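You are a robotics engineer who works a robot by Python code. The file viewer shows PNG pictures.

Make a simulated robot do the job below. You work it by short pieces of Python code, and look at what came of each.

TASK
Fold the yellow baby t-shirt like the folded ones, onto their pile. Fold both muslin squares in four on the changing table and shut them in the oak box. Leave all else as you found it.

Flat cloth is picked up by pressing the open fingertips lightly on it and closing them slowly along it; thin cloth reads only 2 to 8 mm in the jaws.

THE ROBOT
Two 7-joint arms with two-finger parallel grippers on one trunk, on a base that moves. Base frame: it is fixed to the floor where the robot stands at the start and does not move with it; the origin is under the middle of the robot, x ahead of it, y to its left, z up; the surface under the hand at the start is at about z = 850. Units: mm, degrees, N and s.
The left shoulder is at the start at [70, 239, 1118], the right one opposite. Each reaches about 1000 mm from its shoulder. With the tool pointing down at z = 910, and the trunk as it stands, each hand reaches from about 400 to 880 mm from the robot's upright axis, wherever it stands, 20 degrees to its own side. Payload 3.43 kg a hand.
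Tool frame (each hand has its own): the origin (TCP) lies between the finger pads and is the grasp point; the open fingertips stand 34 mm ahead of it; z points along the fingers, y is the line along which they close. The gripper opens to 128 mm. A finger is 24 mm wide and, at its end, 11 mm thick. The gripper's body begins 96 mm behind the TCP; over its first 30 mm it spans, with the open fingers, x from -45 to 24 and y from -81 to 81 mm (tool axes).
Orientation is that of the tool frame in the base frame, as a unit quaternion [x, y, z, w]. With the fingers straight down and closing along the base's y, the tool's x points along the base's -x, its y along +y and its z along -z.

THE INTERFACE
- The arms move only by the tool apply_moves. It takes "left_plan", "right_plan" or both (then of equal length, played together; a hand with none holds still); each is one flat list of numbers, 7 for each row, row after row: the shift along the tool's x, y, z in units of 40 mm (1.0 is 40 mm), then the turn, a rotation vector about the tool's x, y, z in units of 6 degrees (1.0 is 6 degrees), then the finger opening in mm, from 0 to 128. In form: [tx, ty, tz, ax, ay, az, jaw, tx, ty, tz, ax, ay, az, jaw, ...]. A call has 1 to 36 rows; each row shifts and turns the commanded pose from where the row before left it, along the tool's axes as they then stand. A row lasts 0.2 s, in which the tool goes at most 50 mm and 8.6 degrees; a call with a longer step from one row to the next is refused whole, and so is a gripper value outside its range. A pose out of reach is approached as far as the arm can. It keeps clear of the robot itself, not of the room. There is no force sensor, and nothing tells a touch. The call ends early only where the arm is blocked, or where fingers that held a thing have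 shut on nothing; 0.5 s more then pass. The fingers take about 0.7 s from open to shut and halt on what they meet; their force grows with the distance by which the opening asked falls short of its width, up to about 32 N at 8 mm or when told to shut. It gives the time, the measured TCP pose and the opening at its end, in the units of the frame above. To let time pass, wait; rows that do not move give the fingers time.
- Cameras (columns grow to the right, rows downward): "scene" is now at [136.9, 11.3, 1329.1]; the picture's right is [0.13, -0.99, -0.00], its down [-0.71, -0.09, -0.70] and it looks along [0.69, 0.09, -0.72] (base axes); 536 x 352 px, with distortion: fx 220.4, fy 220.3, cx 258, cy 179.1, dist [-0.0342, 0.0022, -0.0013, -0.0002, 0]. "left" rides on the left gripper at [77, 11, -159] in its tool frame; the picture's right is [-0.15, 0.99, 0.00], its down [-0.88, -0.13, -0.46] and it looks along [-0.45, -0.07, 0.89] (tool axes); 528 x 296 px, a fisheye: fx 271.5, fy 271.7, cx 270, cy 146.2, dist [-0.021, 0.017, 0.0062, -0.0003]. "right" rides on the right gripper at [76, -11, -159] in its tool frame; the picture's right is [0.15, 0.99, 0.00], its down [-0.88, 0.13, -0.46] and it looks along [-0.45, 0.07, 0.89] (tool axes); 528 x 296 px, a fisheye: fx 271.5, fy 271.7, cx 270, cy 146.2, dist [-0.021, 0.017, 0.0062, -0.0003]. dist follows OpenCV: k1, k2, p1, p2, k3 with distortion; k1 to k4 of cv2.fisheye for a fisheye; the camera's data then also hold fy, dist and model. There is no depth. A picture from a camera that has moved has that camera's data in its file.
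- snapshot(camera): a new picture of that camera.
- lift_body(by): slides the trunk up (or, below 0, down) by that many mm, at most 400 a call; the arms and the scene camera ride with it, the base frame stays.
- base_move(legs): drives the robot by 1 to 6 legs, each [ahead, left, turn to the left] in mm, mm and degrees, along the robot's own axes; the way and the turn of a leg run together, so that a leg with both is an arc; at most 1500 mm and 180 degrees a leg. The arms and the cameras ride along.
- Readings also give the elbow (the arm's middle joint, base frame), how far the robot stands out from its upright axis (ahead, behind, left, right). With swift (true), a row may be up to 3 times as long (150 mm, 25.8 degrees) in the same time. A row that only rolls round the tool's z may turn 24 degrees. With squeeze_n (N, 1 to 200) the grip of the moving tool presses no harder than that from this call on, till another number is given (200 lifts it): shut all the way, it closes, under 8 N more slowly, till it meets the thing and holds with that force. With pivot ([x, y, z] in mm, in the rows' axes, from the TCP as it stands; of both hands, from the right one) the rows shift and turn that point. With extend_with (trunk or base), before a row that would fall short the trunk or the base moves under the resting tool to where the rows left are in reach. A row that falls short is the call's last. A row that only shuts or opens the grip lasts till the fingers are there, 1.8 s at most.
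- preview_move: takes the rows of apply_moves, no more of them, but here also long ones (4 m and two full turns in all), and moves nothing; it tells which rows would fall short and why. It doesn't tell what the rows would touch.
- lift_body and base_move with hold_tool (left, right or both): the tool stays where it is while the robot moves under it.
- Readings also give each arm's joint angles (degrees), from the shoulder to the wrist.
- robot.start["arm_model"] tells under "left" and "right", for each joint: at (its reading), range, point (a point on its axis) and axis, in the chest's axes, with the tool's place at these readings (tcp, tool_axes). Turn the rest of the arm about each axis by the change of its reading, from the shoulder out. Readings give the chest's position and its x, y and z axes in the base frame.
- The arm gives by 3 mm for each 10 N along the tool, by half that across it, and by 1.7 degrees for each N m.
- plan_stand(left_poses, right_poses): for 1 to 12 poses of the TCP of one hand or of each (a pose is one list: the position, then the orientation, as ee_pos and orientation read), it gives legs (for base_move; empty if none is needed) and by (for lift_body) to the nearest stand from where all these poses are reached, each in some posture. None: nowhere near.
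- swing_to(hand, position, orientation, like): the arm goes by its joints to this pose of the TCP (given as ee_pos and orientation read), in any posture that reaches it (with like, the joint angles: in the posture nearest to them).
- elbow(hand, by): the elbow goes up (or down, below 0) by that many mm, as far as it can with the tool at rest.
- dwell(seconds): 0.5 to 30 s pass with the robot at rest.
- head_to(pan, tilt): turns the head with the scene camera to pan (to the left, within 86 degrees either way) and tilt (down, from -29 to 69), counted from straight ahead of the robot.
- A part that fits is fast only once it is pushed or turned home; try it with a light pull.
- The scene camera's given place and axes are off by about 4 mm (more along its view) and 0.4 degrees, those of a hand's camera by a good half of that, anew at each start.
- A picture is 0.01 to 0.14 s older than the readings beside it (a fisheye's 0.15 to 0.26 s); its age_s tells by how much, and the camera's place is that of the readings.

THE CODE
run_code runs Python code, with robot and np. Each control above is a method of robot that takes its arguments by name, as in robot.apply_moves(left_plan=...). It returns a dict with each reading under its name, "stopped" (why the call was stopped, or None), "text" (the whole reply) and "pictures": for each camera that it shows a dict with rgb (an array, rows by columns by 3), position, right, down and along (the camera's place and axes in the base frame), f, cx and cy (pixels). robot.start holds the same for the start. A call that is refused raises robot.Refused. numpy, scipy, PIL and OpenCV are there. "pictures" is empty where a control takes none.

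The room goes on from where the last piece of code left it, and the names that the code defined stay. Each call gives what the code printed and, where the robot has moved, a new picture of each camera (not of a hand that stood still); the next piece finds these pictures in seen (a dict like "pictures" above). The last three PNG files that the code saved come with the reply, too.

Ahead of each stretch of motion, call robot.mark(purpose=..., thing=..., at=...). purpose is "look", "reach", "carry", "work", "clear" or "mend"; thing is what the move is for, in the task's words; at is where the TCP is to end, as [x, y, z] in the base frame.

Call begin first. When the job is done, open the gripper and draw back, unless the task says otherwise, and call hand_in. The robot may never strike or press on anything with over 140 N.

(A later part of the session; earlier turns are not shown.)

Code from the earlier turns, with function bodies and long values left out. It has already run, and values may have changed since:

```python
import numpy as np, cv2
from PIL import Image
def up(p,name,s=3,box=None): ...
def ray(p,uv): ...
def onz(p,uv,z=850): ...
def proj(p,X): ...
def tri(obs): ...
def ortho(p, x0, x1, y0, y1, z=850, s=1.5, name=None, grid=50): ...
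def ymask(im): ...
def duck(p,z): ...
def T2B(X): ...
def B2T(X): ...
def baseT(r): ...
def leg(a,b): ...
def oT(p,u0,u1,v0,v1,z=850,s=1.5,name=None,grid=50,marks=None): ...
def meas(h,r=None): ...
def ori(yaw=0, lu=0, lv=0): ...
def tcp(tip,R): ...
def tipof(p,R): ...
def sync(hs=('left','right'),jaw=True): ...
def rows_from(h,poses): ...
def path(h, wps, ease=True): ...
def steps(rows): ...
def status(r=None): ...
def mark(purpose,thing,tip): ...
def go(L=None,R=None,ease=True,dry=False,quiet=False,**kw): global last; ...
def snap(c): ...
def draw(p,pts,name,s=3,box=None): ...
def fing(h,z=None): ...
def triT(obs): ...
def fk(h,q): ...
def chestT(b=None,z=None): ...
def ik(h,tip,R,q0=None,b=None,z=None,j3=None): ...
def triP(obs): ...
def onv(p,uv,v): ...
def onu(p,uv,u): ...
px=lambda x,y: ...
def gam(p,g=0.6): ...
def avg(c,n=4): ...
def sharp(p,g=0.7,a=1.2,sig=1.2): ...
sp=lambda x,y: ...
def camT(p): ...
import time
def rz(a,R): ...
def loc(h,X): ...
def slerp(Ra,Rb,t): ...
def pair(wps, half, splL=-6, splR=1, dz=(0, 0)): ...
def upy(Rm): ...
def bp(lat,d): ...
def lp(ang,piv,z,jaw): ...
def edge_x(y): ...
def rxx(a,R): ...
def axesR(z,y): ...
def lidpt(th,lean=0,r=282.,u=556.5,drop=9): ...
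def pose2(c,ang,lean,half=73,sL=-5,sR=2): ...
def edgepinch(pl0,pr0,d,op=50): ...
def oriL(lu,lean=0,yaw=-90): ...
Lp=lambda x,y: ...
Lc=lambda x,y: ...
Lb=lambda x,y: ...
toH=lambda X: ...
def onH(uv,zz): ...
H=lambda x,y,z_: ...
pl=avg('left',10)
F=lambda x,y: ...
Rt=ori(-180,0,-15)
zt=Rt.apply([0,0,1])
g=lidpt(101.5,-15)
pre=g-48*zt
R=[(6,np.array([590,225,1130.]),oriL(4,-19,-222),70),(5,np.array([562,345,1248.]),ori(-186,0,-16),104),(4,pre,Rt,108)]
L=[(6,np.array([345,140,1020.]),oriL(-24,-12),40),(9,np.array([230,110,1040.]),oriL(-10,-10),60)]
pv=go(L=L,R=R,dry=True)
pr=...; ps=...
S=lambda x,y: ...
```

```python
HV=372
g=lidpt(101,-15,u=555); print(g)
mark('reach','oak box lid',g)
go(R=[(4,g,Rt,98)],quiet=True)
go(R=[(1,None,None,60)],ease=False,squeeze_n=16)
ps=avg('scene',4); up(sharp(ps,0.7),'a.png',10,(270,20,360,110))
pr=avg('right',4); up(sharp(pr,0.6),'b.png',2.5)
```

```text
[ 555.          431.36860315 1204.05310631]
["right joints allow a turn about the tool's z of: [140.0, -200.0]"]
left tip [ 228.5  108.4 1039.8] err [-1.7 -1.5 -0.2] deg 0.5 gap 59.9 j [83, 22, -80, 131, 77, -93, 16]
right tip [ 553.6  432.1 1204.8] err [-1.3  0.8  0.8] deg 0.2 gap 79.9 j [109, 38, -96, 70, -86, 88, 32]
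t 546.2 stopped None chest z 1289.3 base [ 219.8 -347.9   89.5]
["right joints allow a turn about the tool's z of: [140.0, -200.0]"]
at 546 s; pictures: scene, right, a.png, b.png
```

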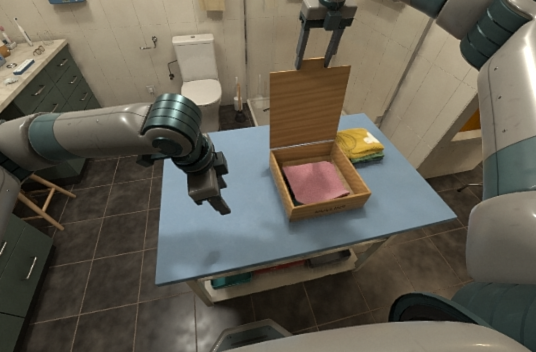

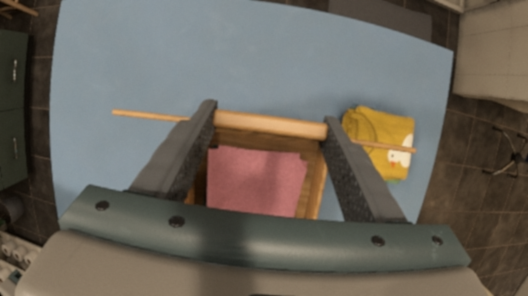

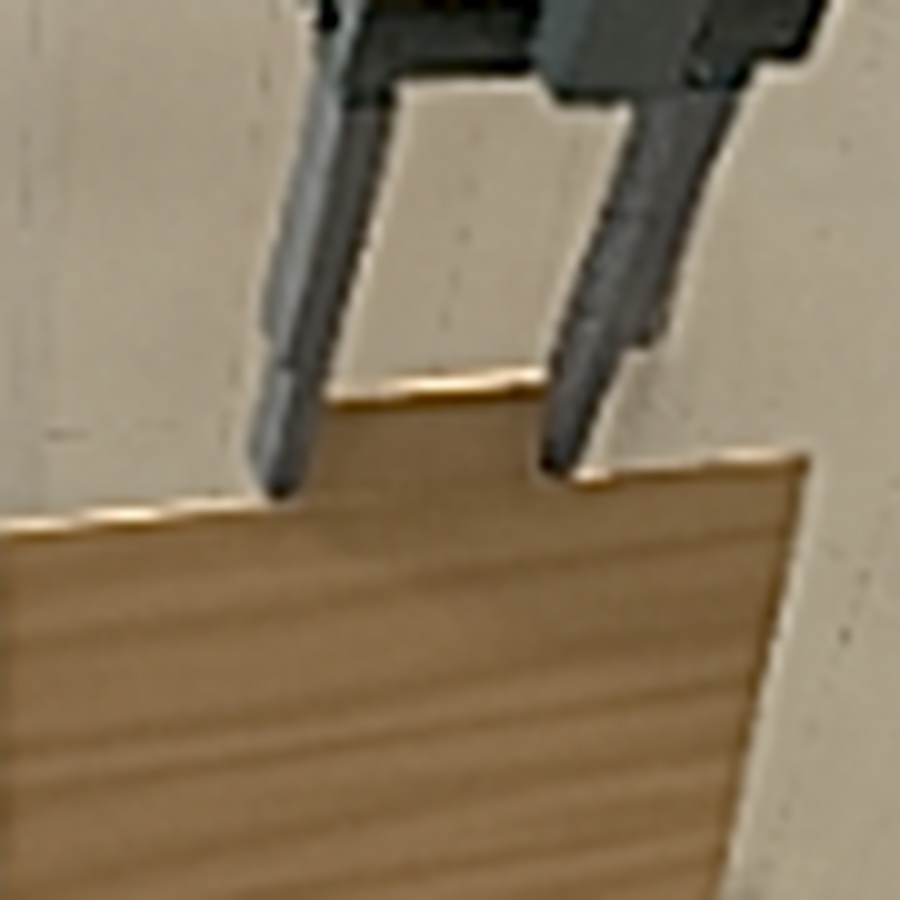

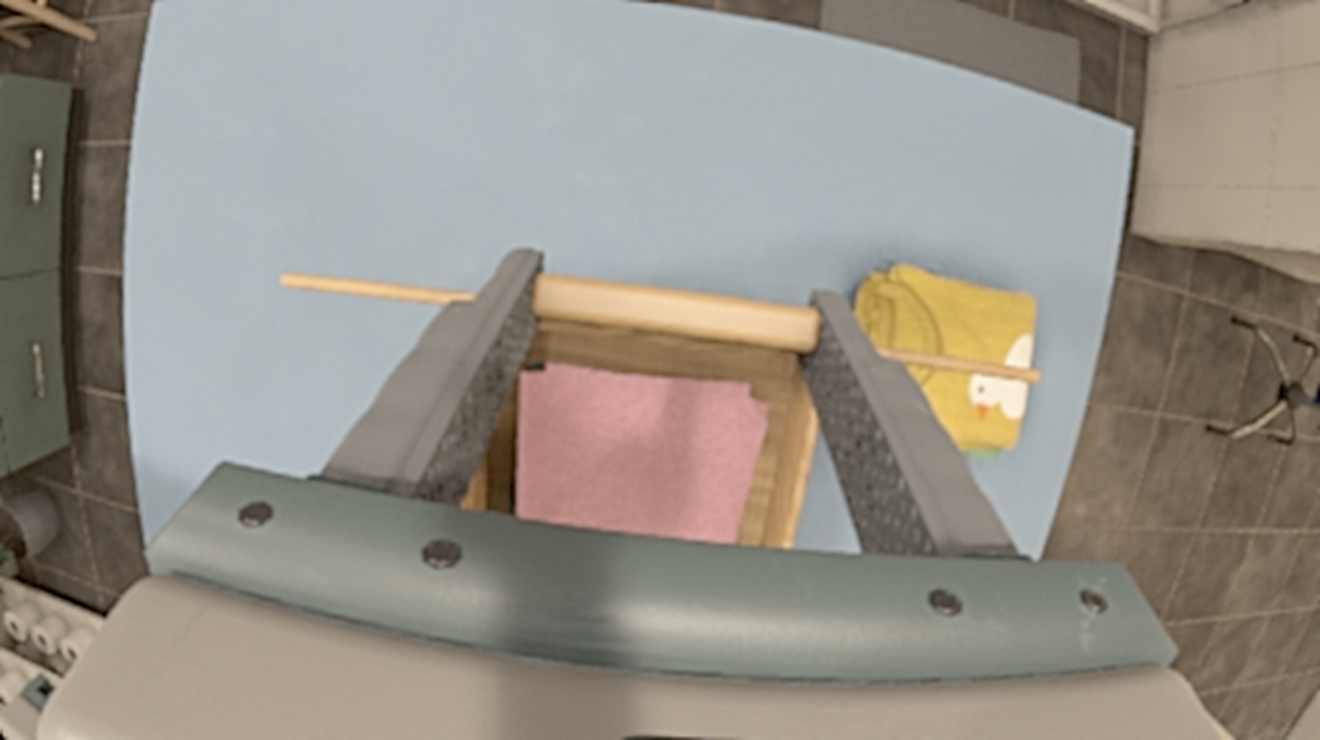

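```python
ths=[99.5,96.5,92,86.5,80.5,74.5,68.5,62.5,56.5,50.5,44.5,38.5,32.5,26.5,21,16,12,8.5,6,4.5]
def ln(th): return -15*np.clip((th-60)/41,0,1)
R=[(1,lidpt(t,ln(t),u=555),ori(-180,0,ln(t)),60) for t in ths]
pv=go(R=R,ease=False,dry=True)
if 'every row' in pv['text']:
    mark('work','oak box lid',lidpt(0,0,u=555))
    go(R=R,ease=False)
    ps=avg('scene',4); up(sharp(ps,0.7),'a.png',8,(260,120,390,230))
    pr=avg('right',4); up(sharp(pr,0.6),'b.png',2.5)
    pl=avg('left',4); up(sharp(pl,0.6),'c.png',2.5)
```

```text
[(np.float64(29.6), np.float64(2.2), 20)] 1.0
every row is in reach
left tip [ 228.9  108.4 1039.8] err [-1.3 -1.5 -0.2] deg 0.5 gap 59.9 j [83, 22, -80, 131, 77, -93, 16]
right tip [554.5  88.2 954.1] err [-0.5 -1.3  1.5] deg 0.2 gap 79.9 j [94, 66, -106, 132, -98, 79, 66]
t 550.7 stopped None chest z 1289.4 base [ 219.8 -347.9   89.5]
["right joints allow a turn about the tool's z of: [100.0, -240.0]"]
at 551 s; pictures: scene, right, a.png, b.png, c.png
```

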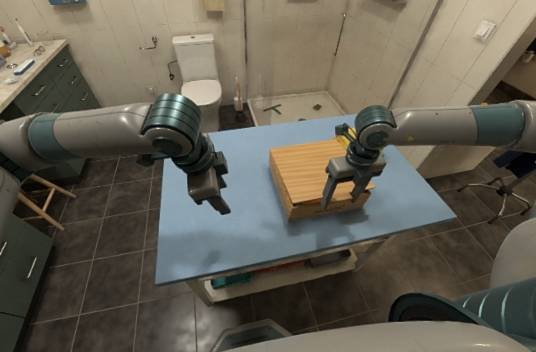

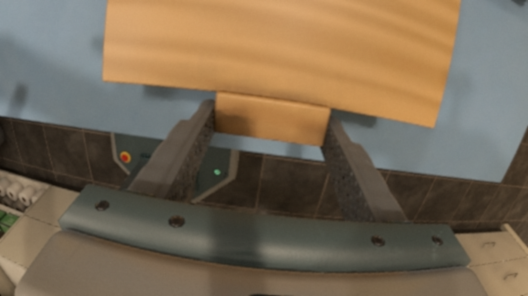

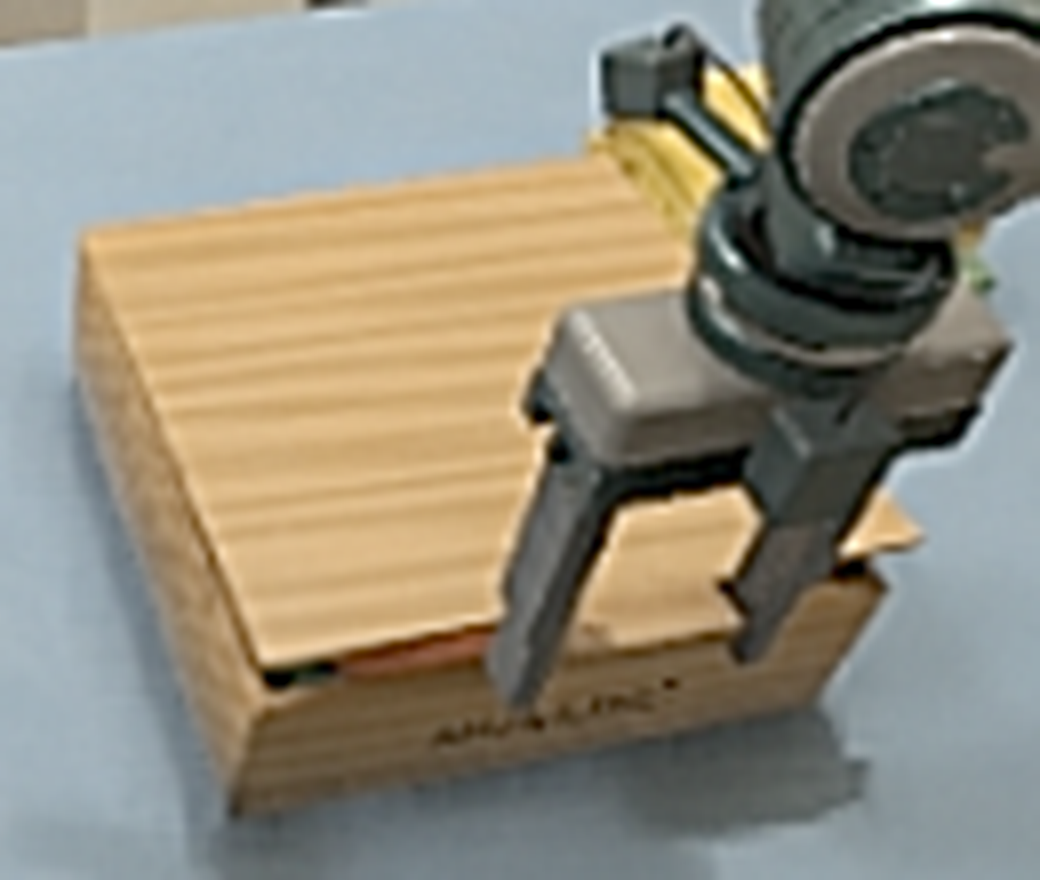

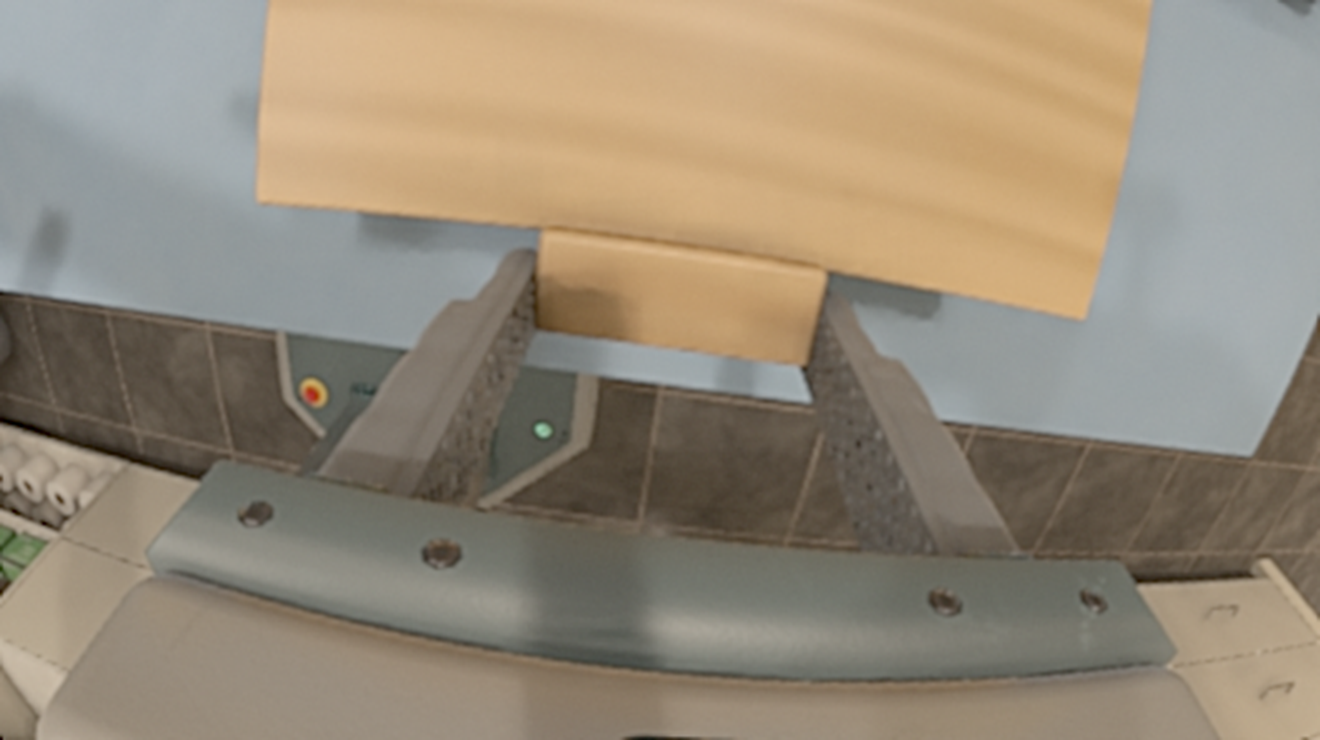

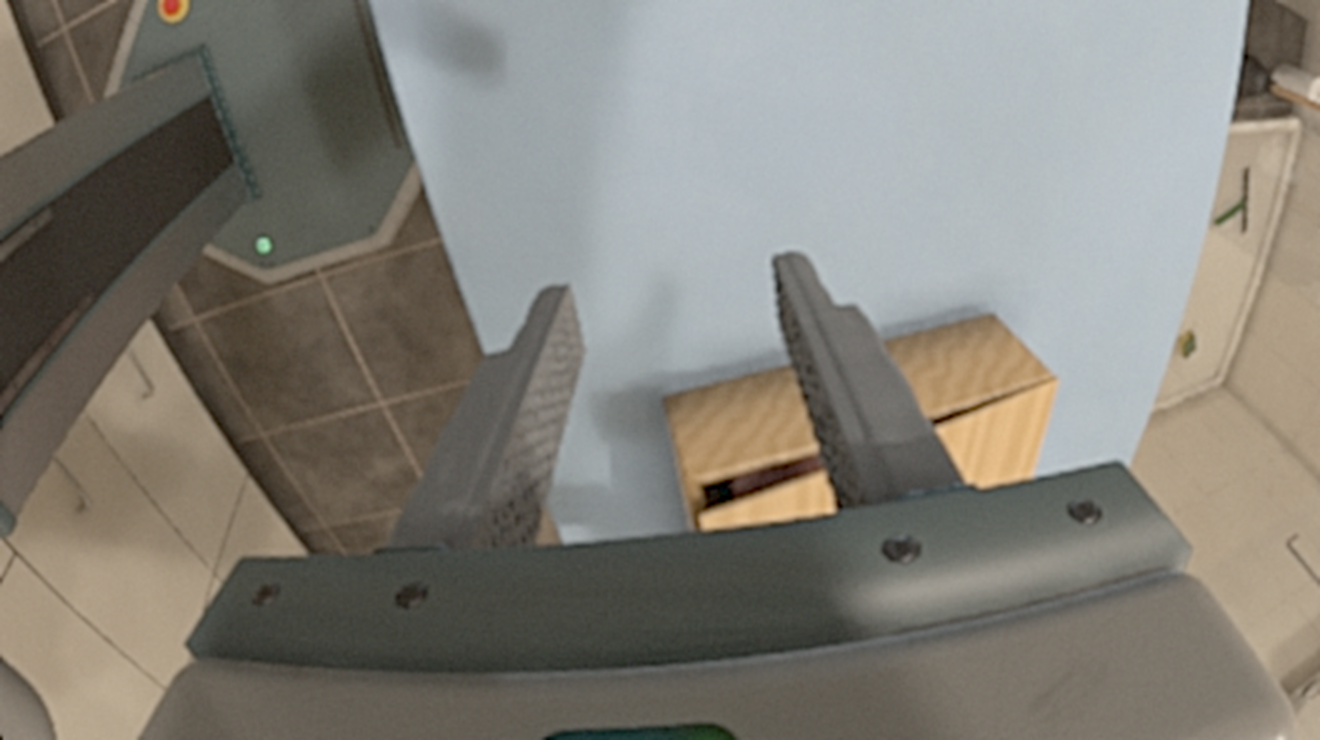

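```python
S=lambda x,y:(260+x/8-.5,120+y/8-.5)
print('lid FL',triP([(ps,S(262,669)),(pr,F(257,203)),(pl,F(699,514))]))
print('lid FR',triP([(ps,S(922,541)),(pr,F(1086,319))]))
print('rim FL',triP([(ps,S(261,709)),(pl,F(688,482))]))
print('hinge L',triP([(ps,S(82,232)),(pl,F(1057,379))]))
print('foot FL',triP([(ps,S(230,815)),(pl,F(664,400))]))
```

```text
lid FL (array([417.6, 107.8, 962.9]), [array([-0.6, -0.2]), array([1.4, 0.9]), array([-0.1,  0.3])])
lid FR (array([689.8, 109.1, 961.1]), [array([ 0.5, -0.3]), array([-1.8, -0.8])])
rim FL (array([422.8, 107.9, 931.4]), [array([-0.1,  0.2]), array([0.4, 0.3])])
hinge L (array([424.1, 378.8, 931.3]), [array([-0. , -0.1]), array([-0.1, -0. ])])
foot FL (array([419.8, 107.6, 852.8]), [array([-0.1,  0.1]), array([0.3, 0.2])])
at 551 s; pictures: none, as the robot has not moved
```

```python
mark('work','oak box lid',[555,88.5,928.5])
go(R=[(2,np.array([555,88.8,939.]),None,60),(3,np.array([555,88.5,928.5]),None,60)])
ps=avg('scene',4); up(sharp(ps,0.7),'a.png',8,(260,120,390,230))
mark('clear','oak box lid',[640,20,1060])
go(R=[(1,None,None,104)],ease=False,quiet=True,squeeze_n=200)
go(R=[(3,np.array([556,82,975.]),None,104),(7,np.array([640,20,1060.]),ori(-180,8,0),104)])
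time.sleep(1)
ps=avg('scene',8); up(sharp(ps,0.8),'b.png',7,(255,110,405,235))
pl=avg('left',6); up(sharp(pl,0.7),'c.png',5,(240,100,450,230))
```

```text
left tip [ 228.7  108.2 1039.9] err [-1.5 -1.6 -0.1] deg 0.5 gap 59.9 j [83, 22, -80, 131, 78, -93, 16]
right tip [554.5  86.7 930.3] err [-0.5 -1.7  1.8] deg 0.2 gap 79.9 j [92, 65, -109, 132, -101, 77, 67]
t 552.0 stopped None chest z 1288.0 base [ 219.8 -347.9   89.5]
["right joints allow a turn about the tool's z of: [100.0, -240.0]"]
["right joints allow a turn about the tool's z of: [100.0, -240.0]"]
left tip [ 228.8  108.4 1039.8] err [-1.4 -1.4 -0.2] deg 0.5 gap 59.9 j [83, 22, -79, 131, 78, -93, 15]
right tip [ 639.4   19.8 1062.3] err [-0.7 -0.   2.3] deg 0.4 gap 104.0 j [108, 89, -99, 134, -78, 90, 46]
t 554.9 stopped None chest z 1285.6 base [ 219.8 -347.9   89.5]
["right joints allow a turn about the tool's z of: [120.0, -210.0]"]
at 555 s; pictures: scene, right, a.png, b.png, c.png
```

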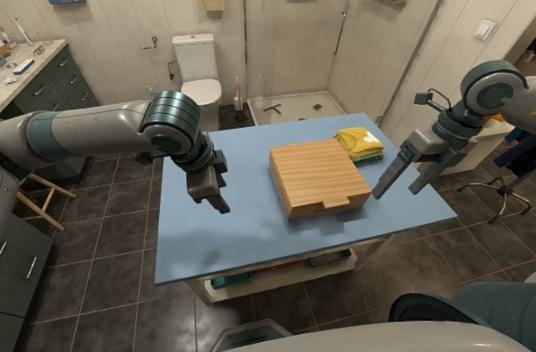

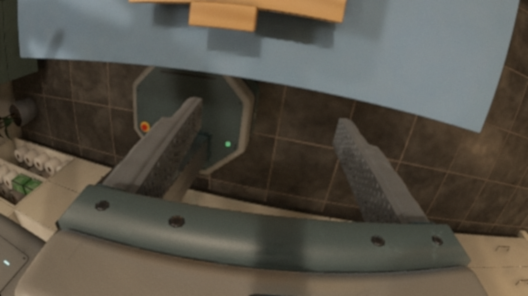

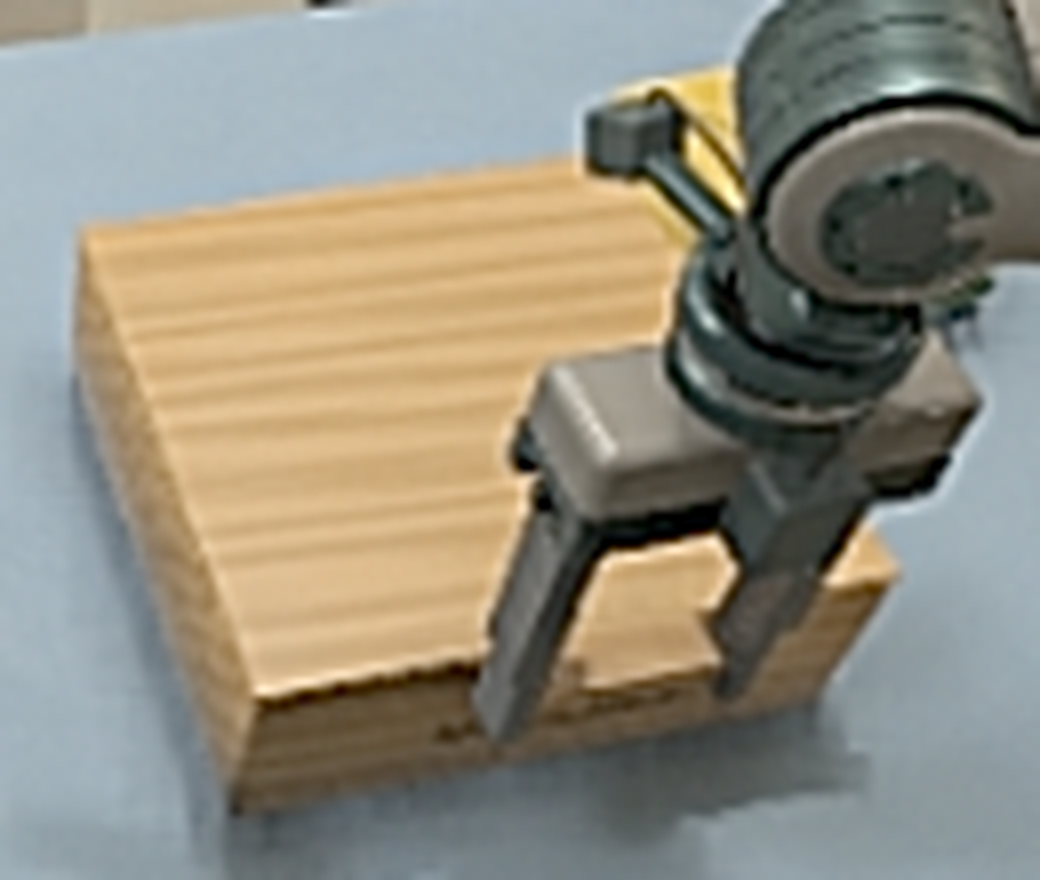

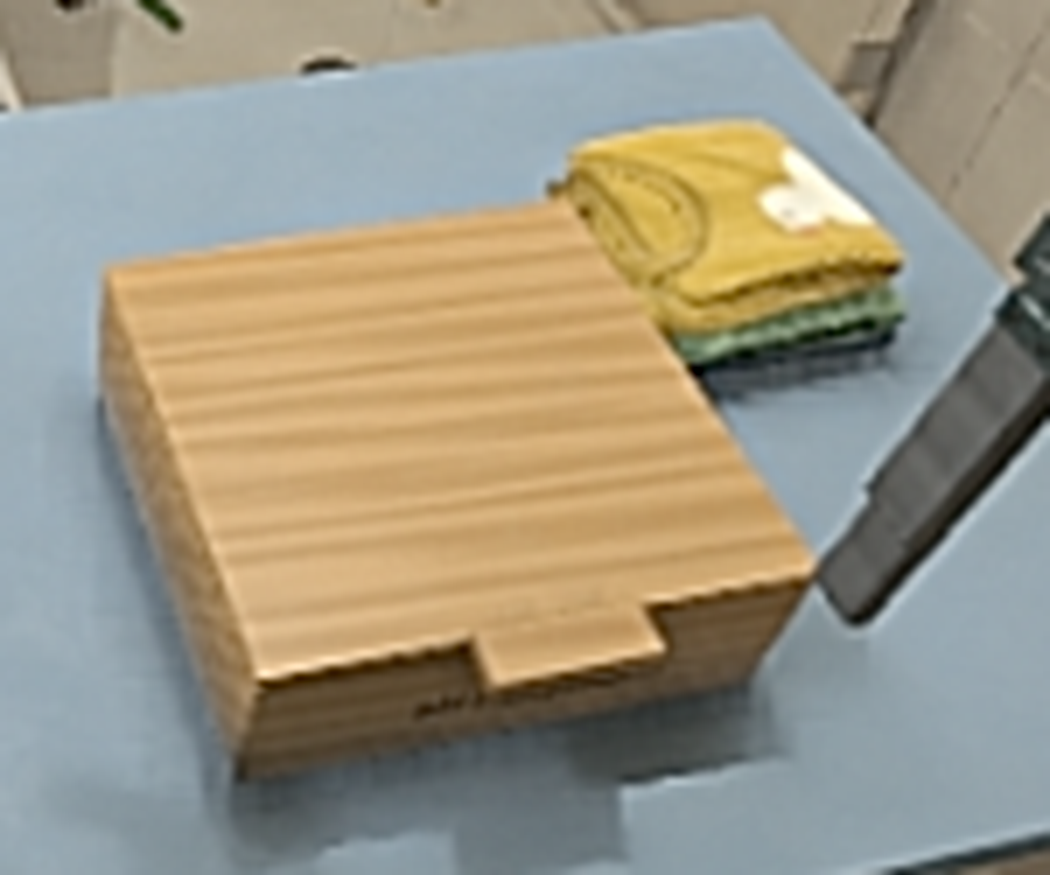

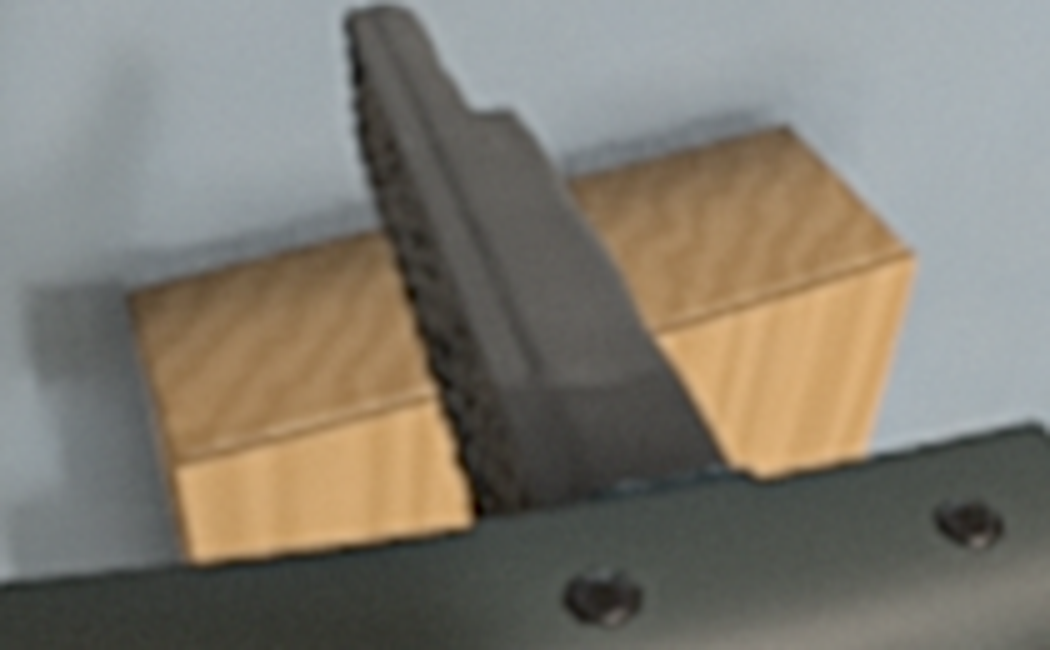

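```python
p0=robot.start['pictures']['scene']
A=oT(sharp(p0,0.8),350,1000,0,640,z=935,s=1.3,name='a.png')
B=oT(sharp(ps,0.8),350,1000,0,640,z=935,s=1.3,name='b.png')
im=Image.new('RGB',(1072,1408)); im.paste(Image.fromarray(np.asarray(p0['rgb']).astype(np.uint8)).resize((1072,704),Image.LANCZOS),(0,0)); im.paste(Image.fromarray(np.asarray(ps['rgb']).astype(np.uint8)).resize((1072,704),Image.LANCZOS),(0,704)); im.save('c.png')
```

```text
at 555 s; pictures: a.png, b.png, c.png
```

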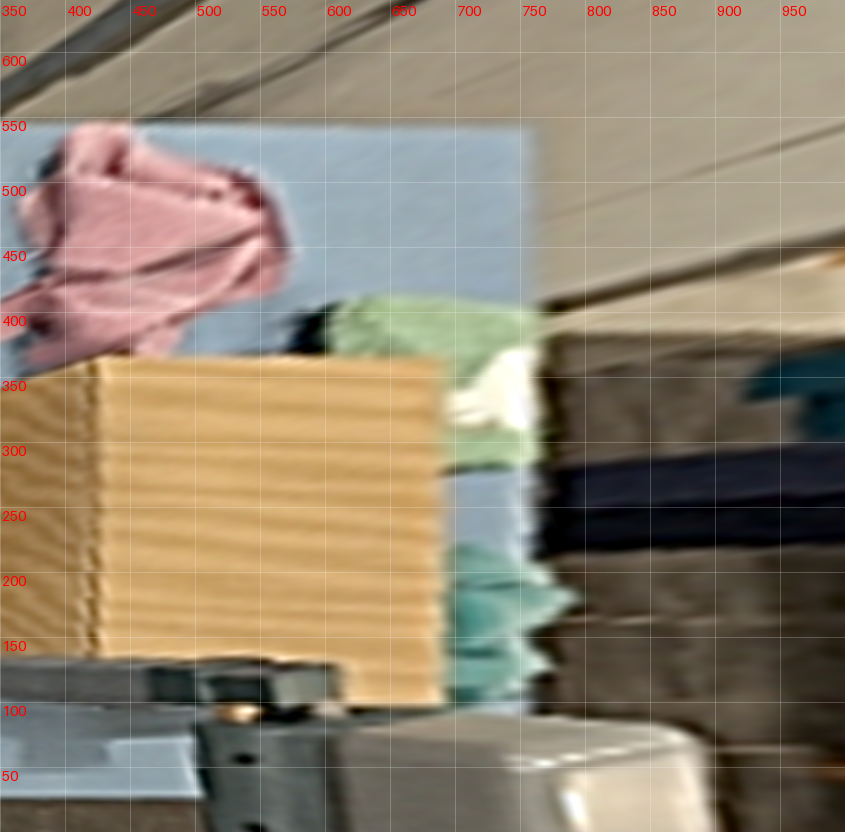

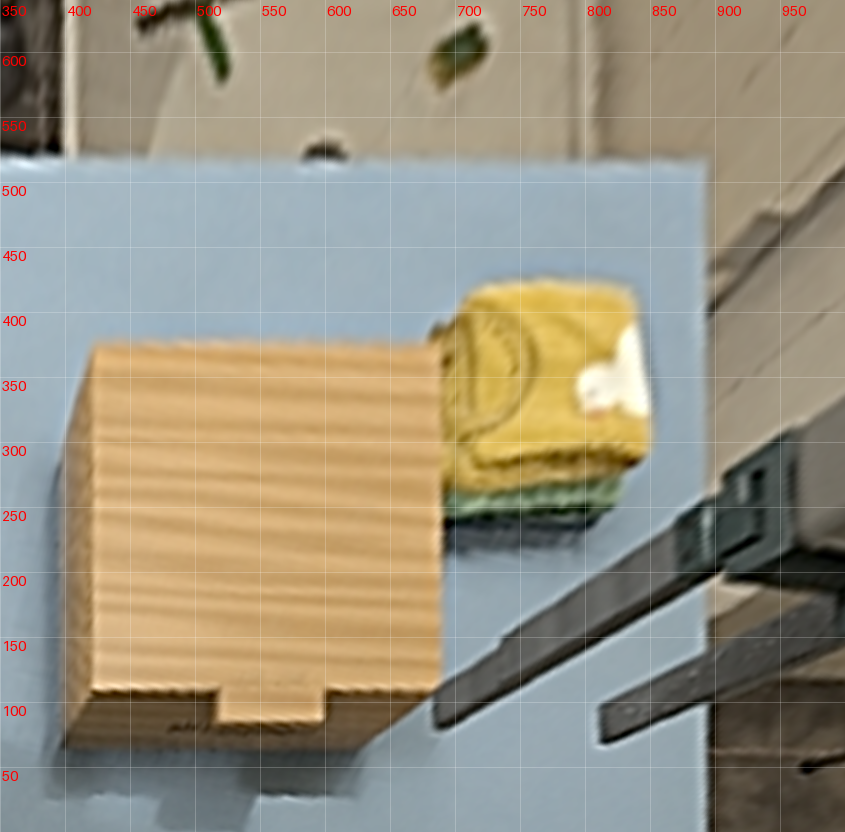

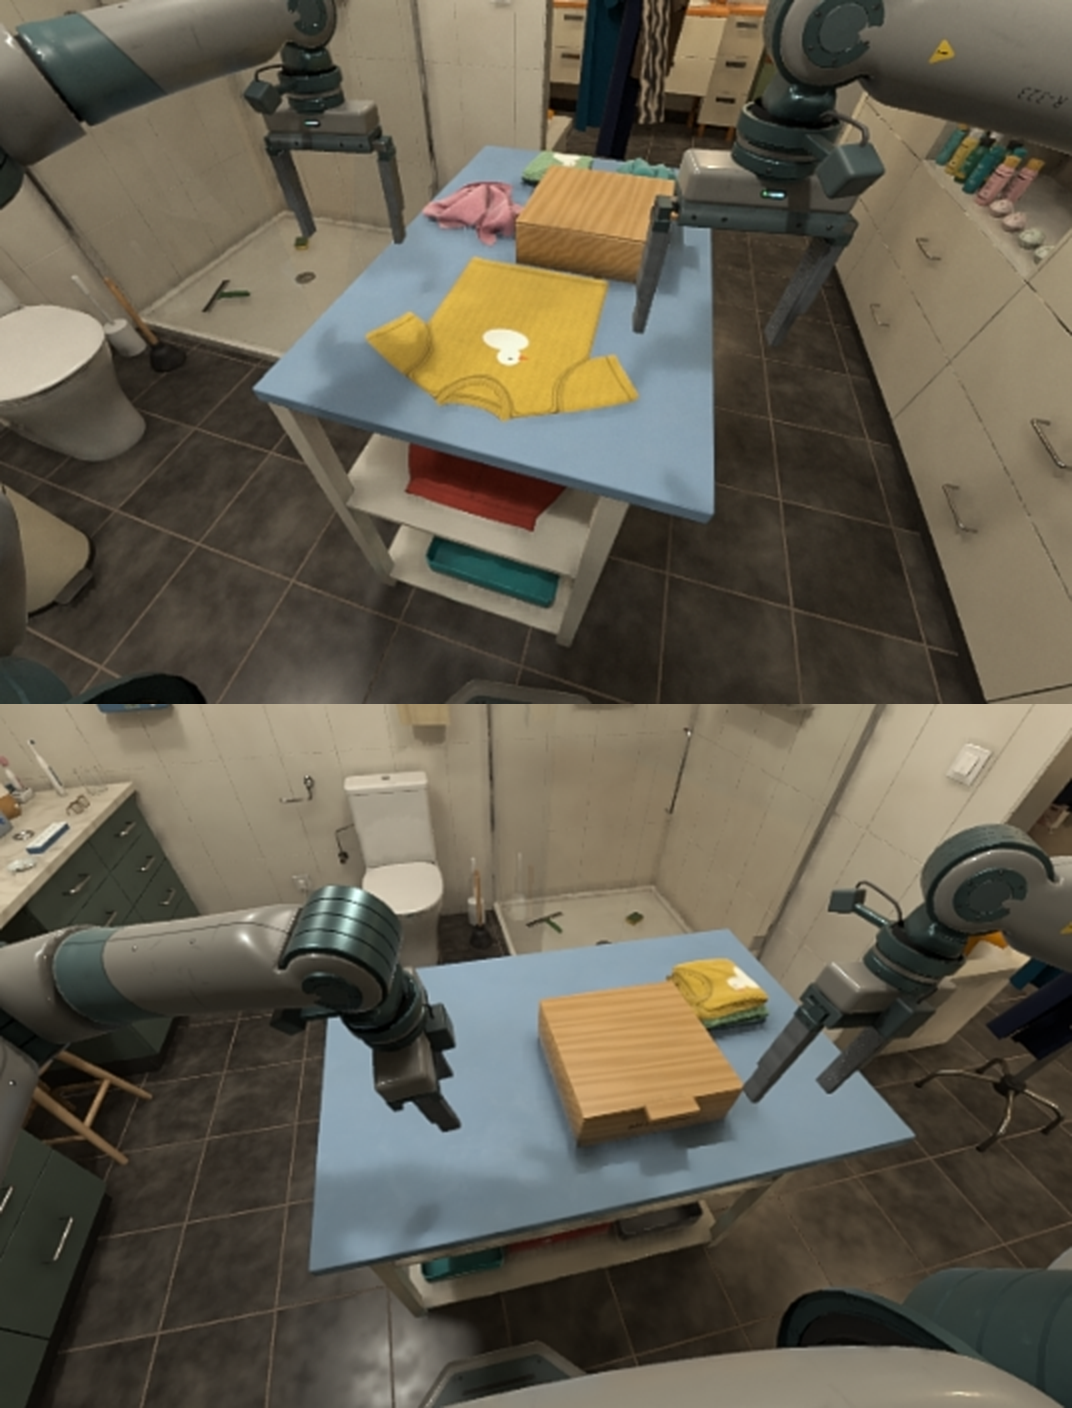

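Request:
hand_in()

```text
Handed in.
```

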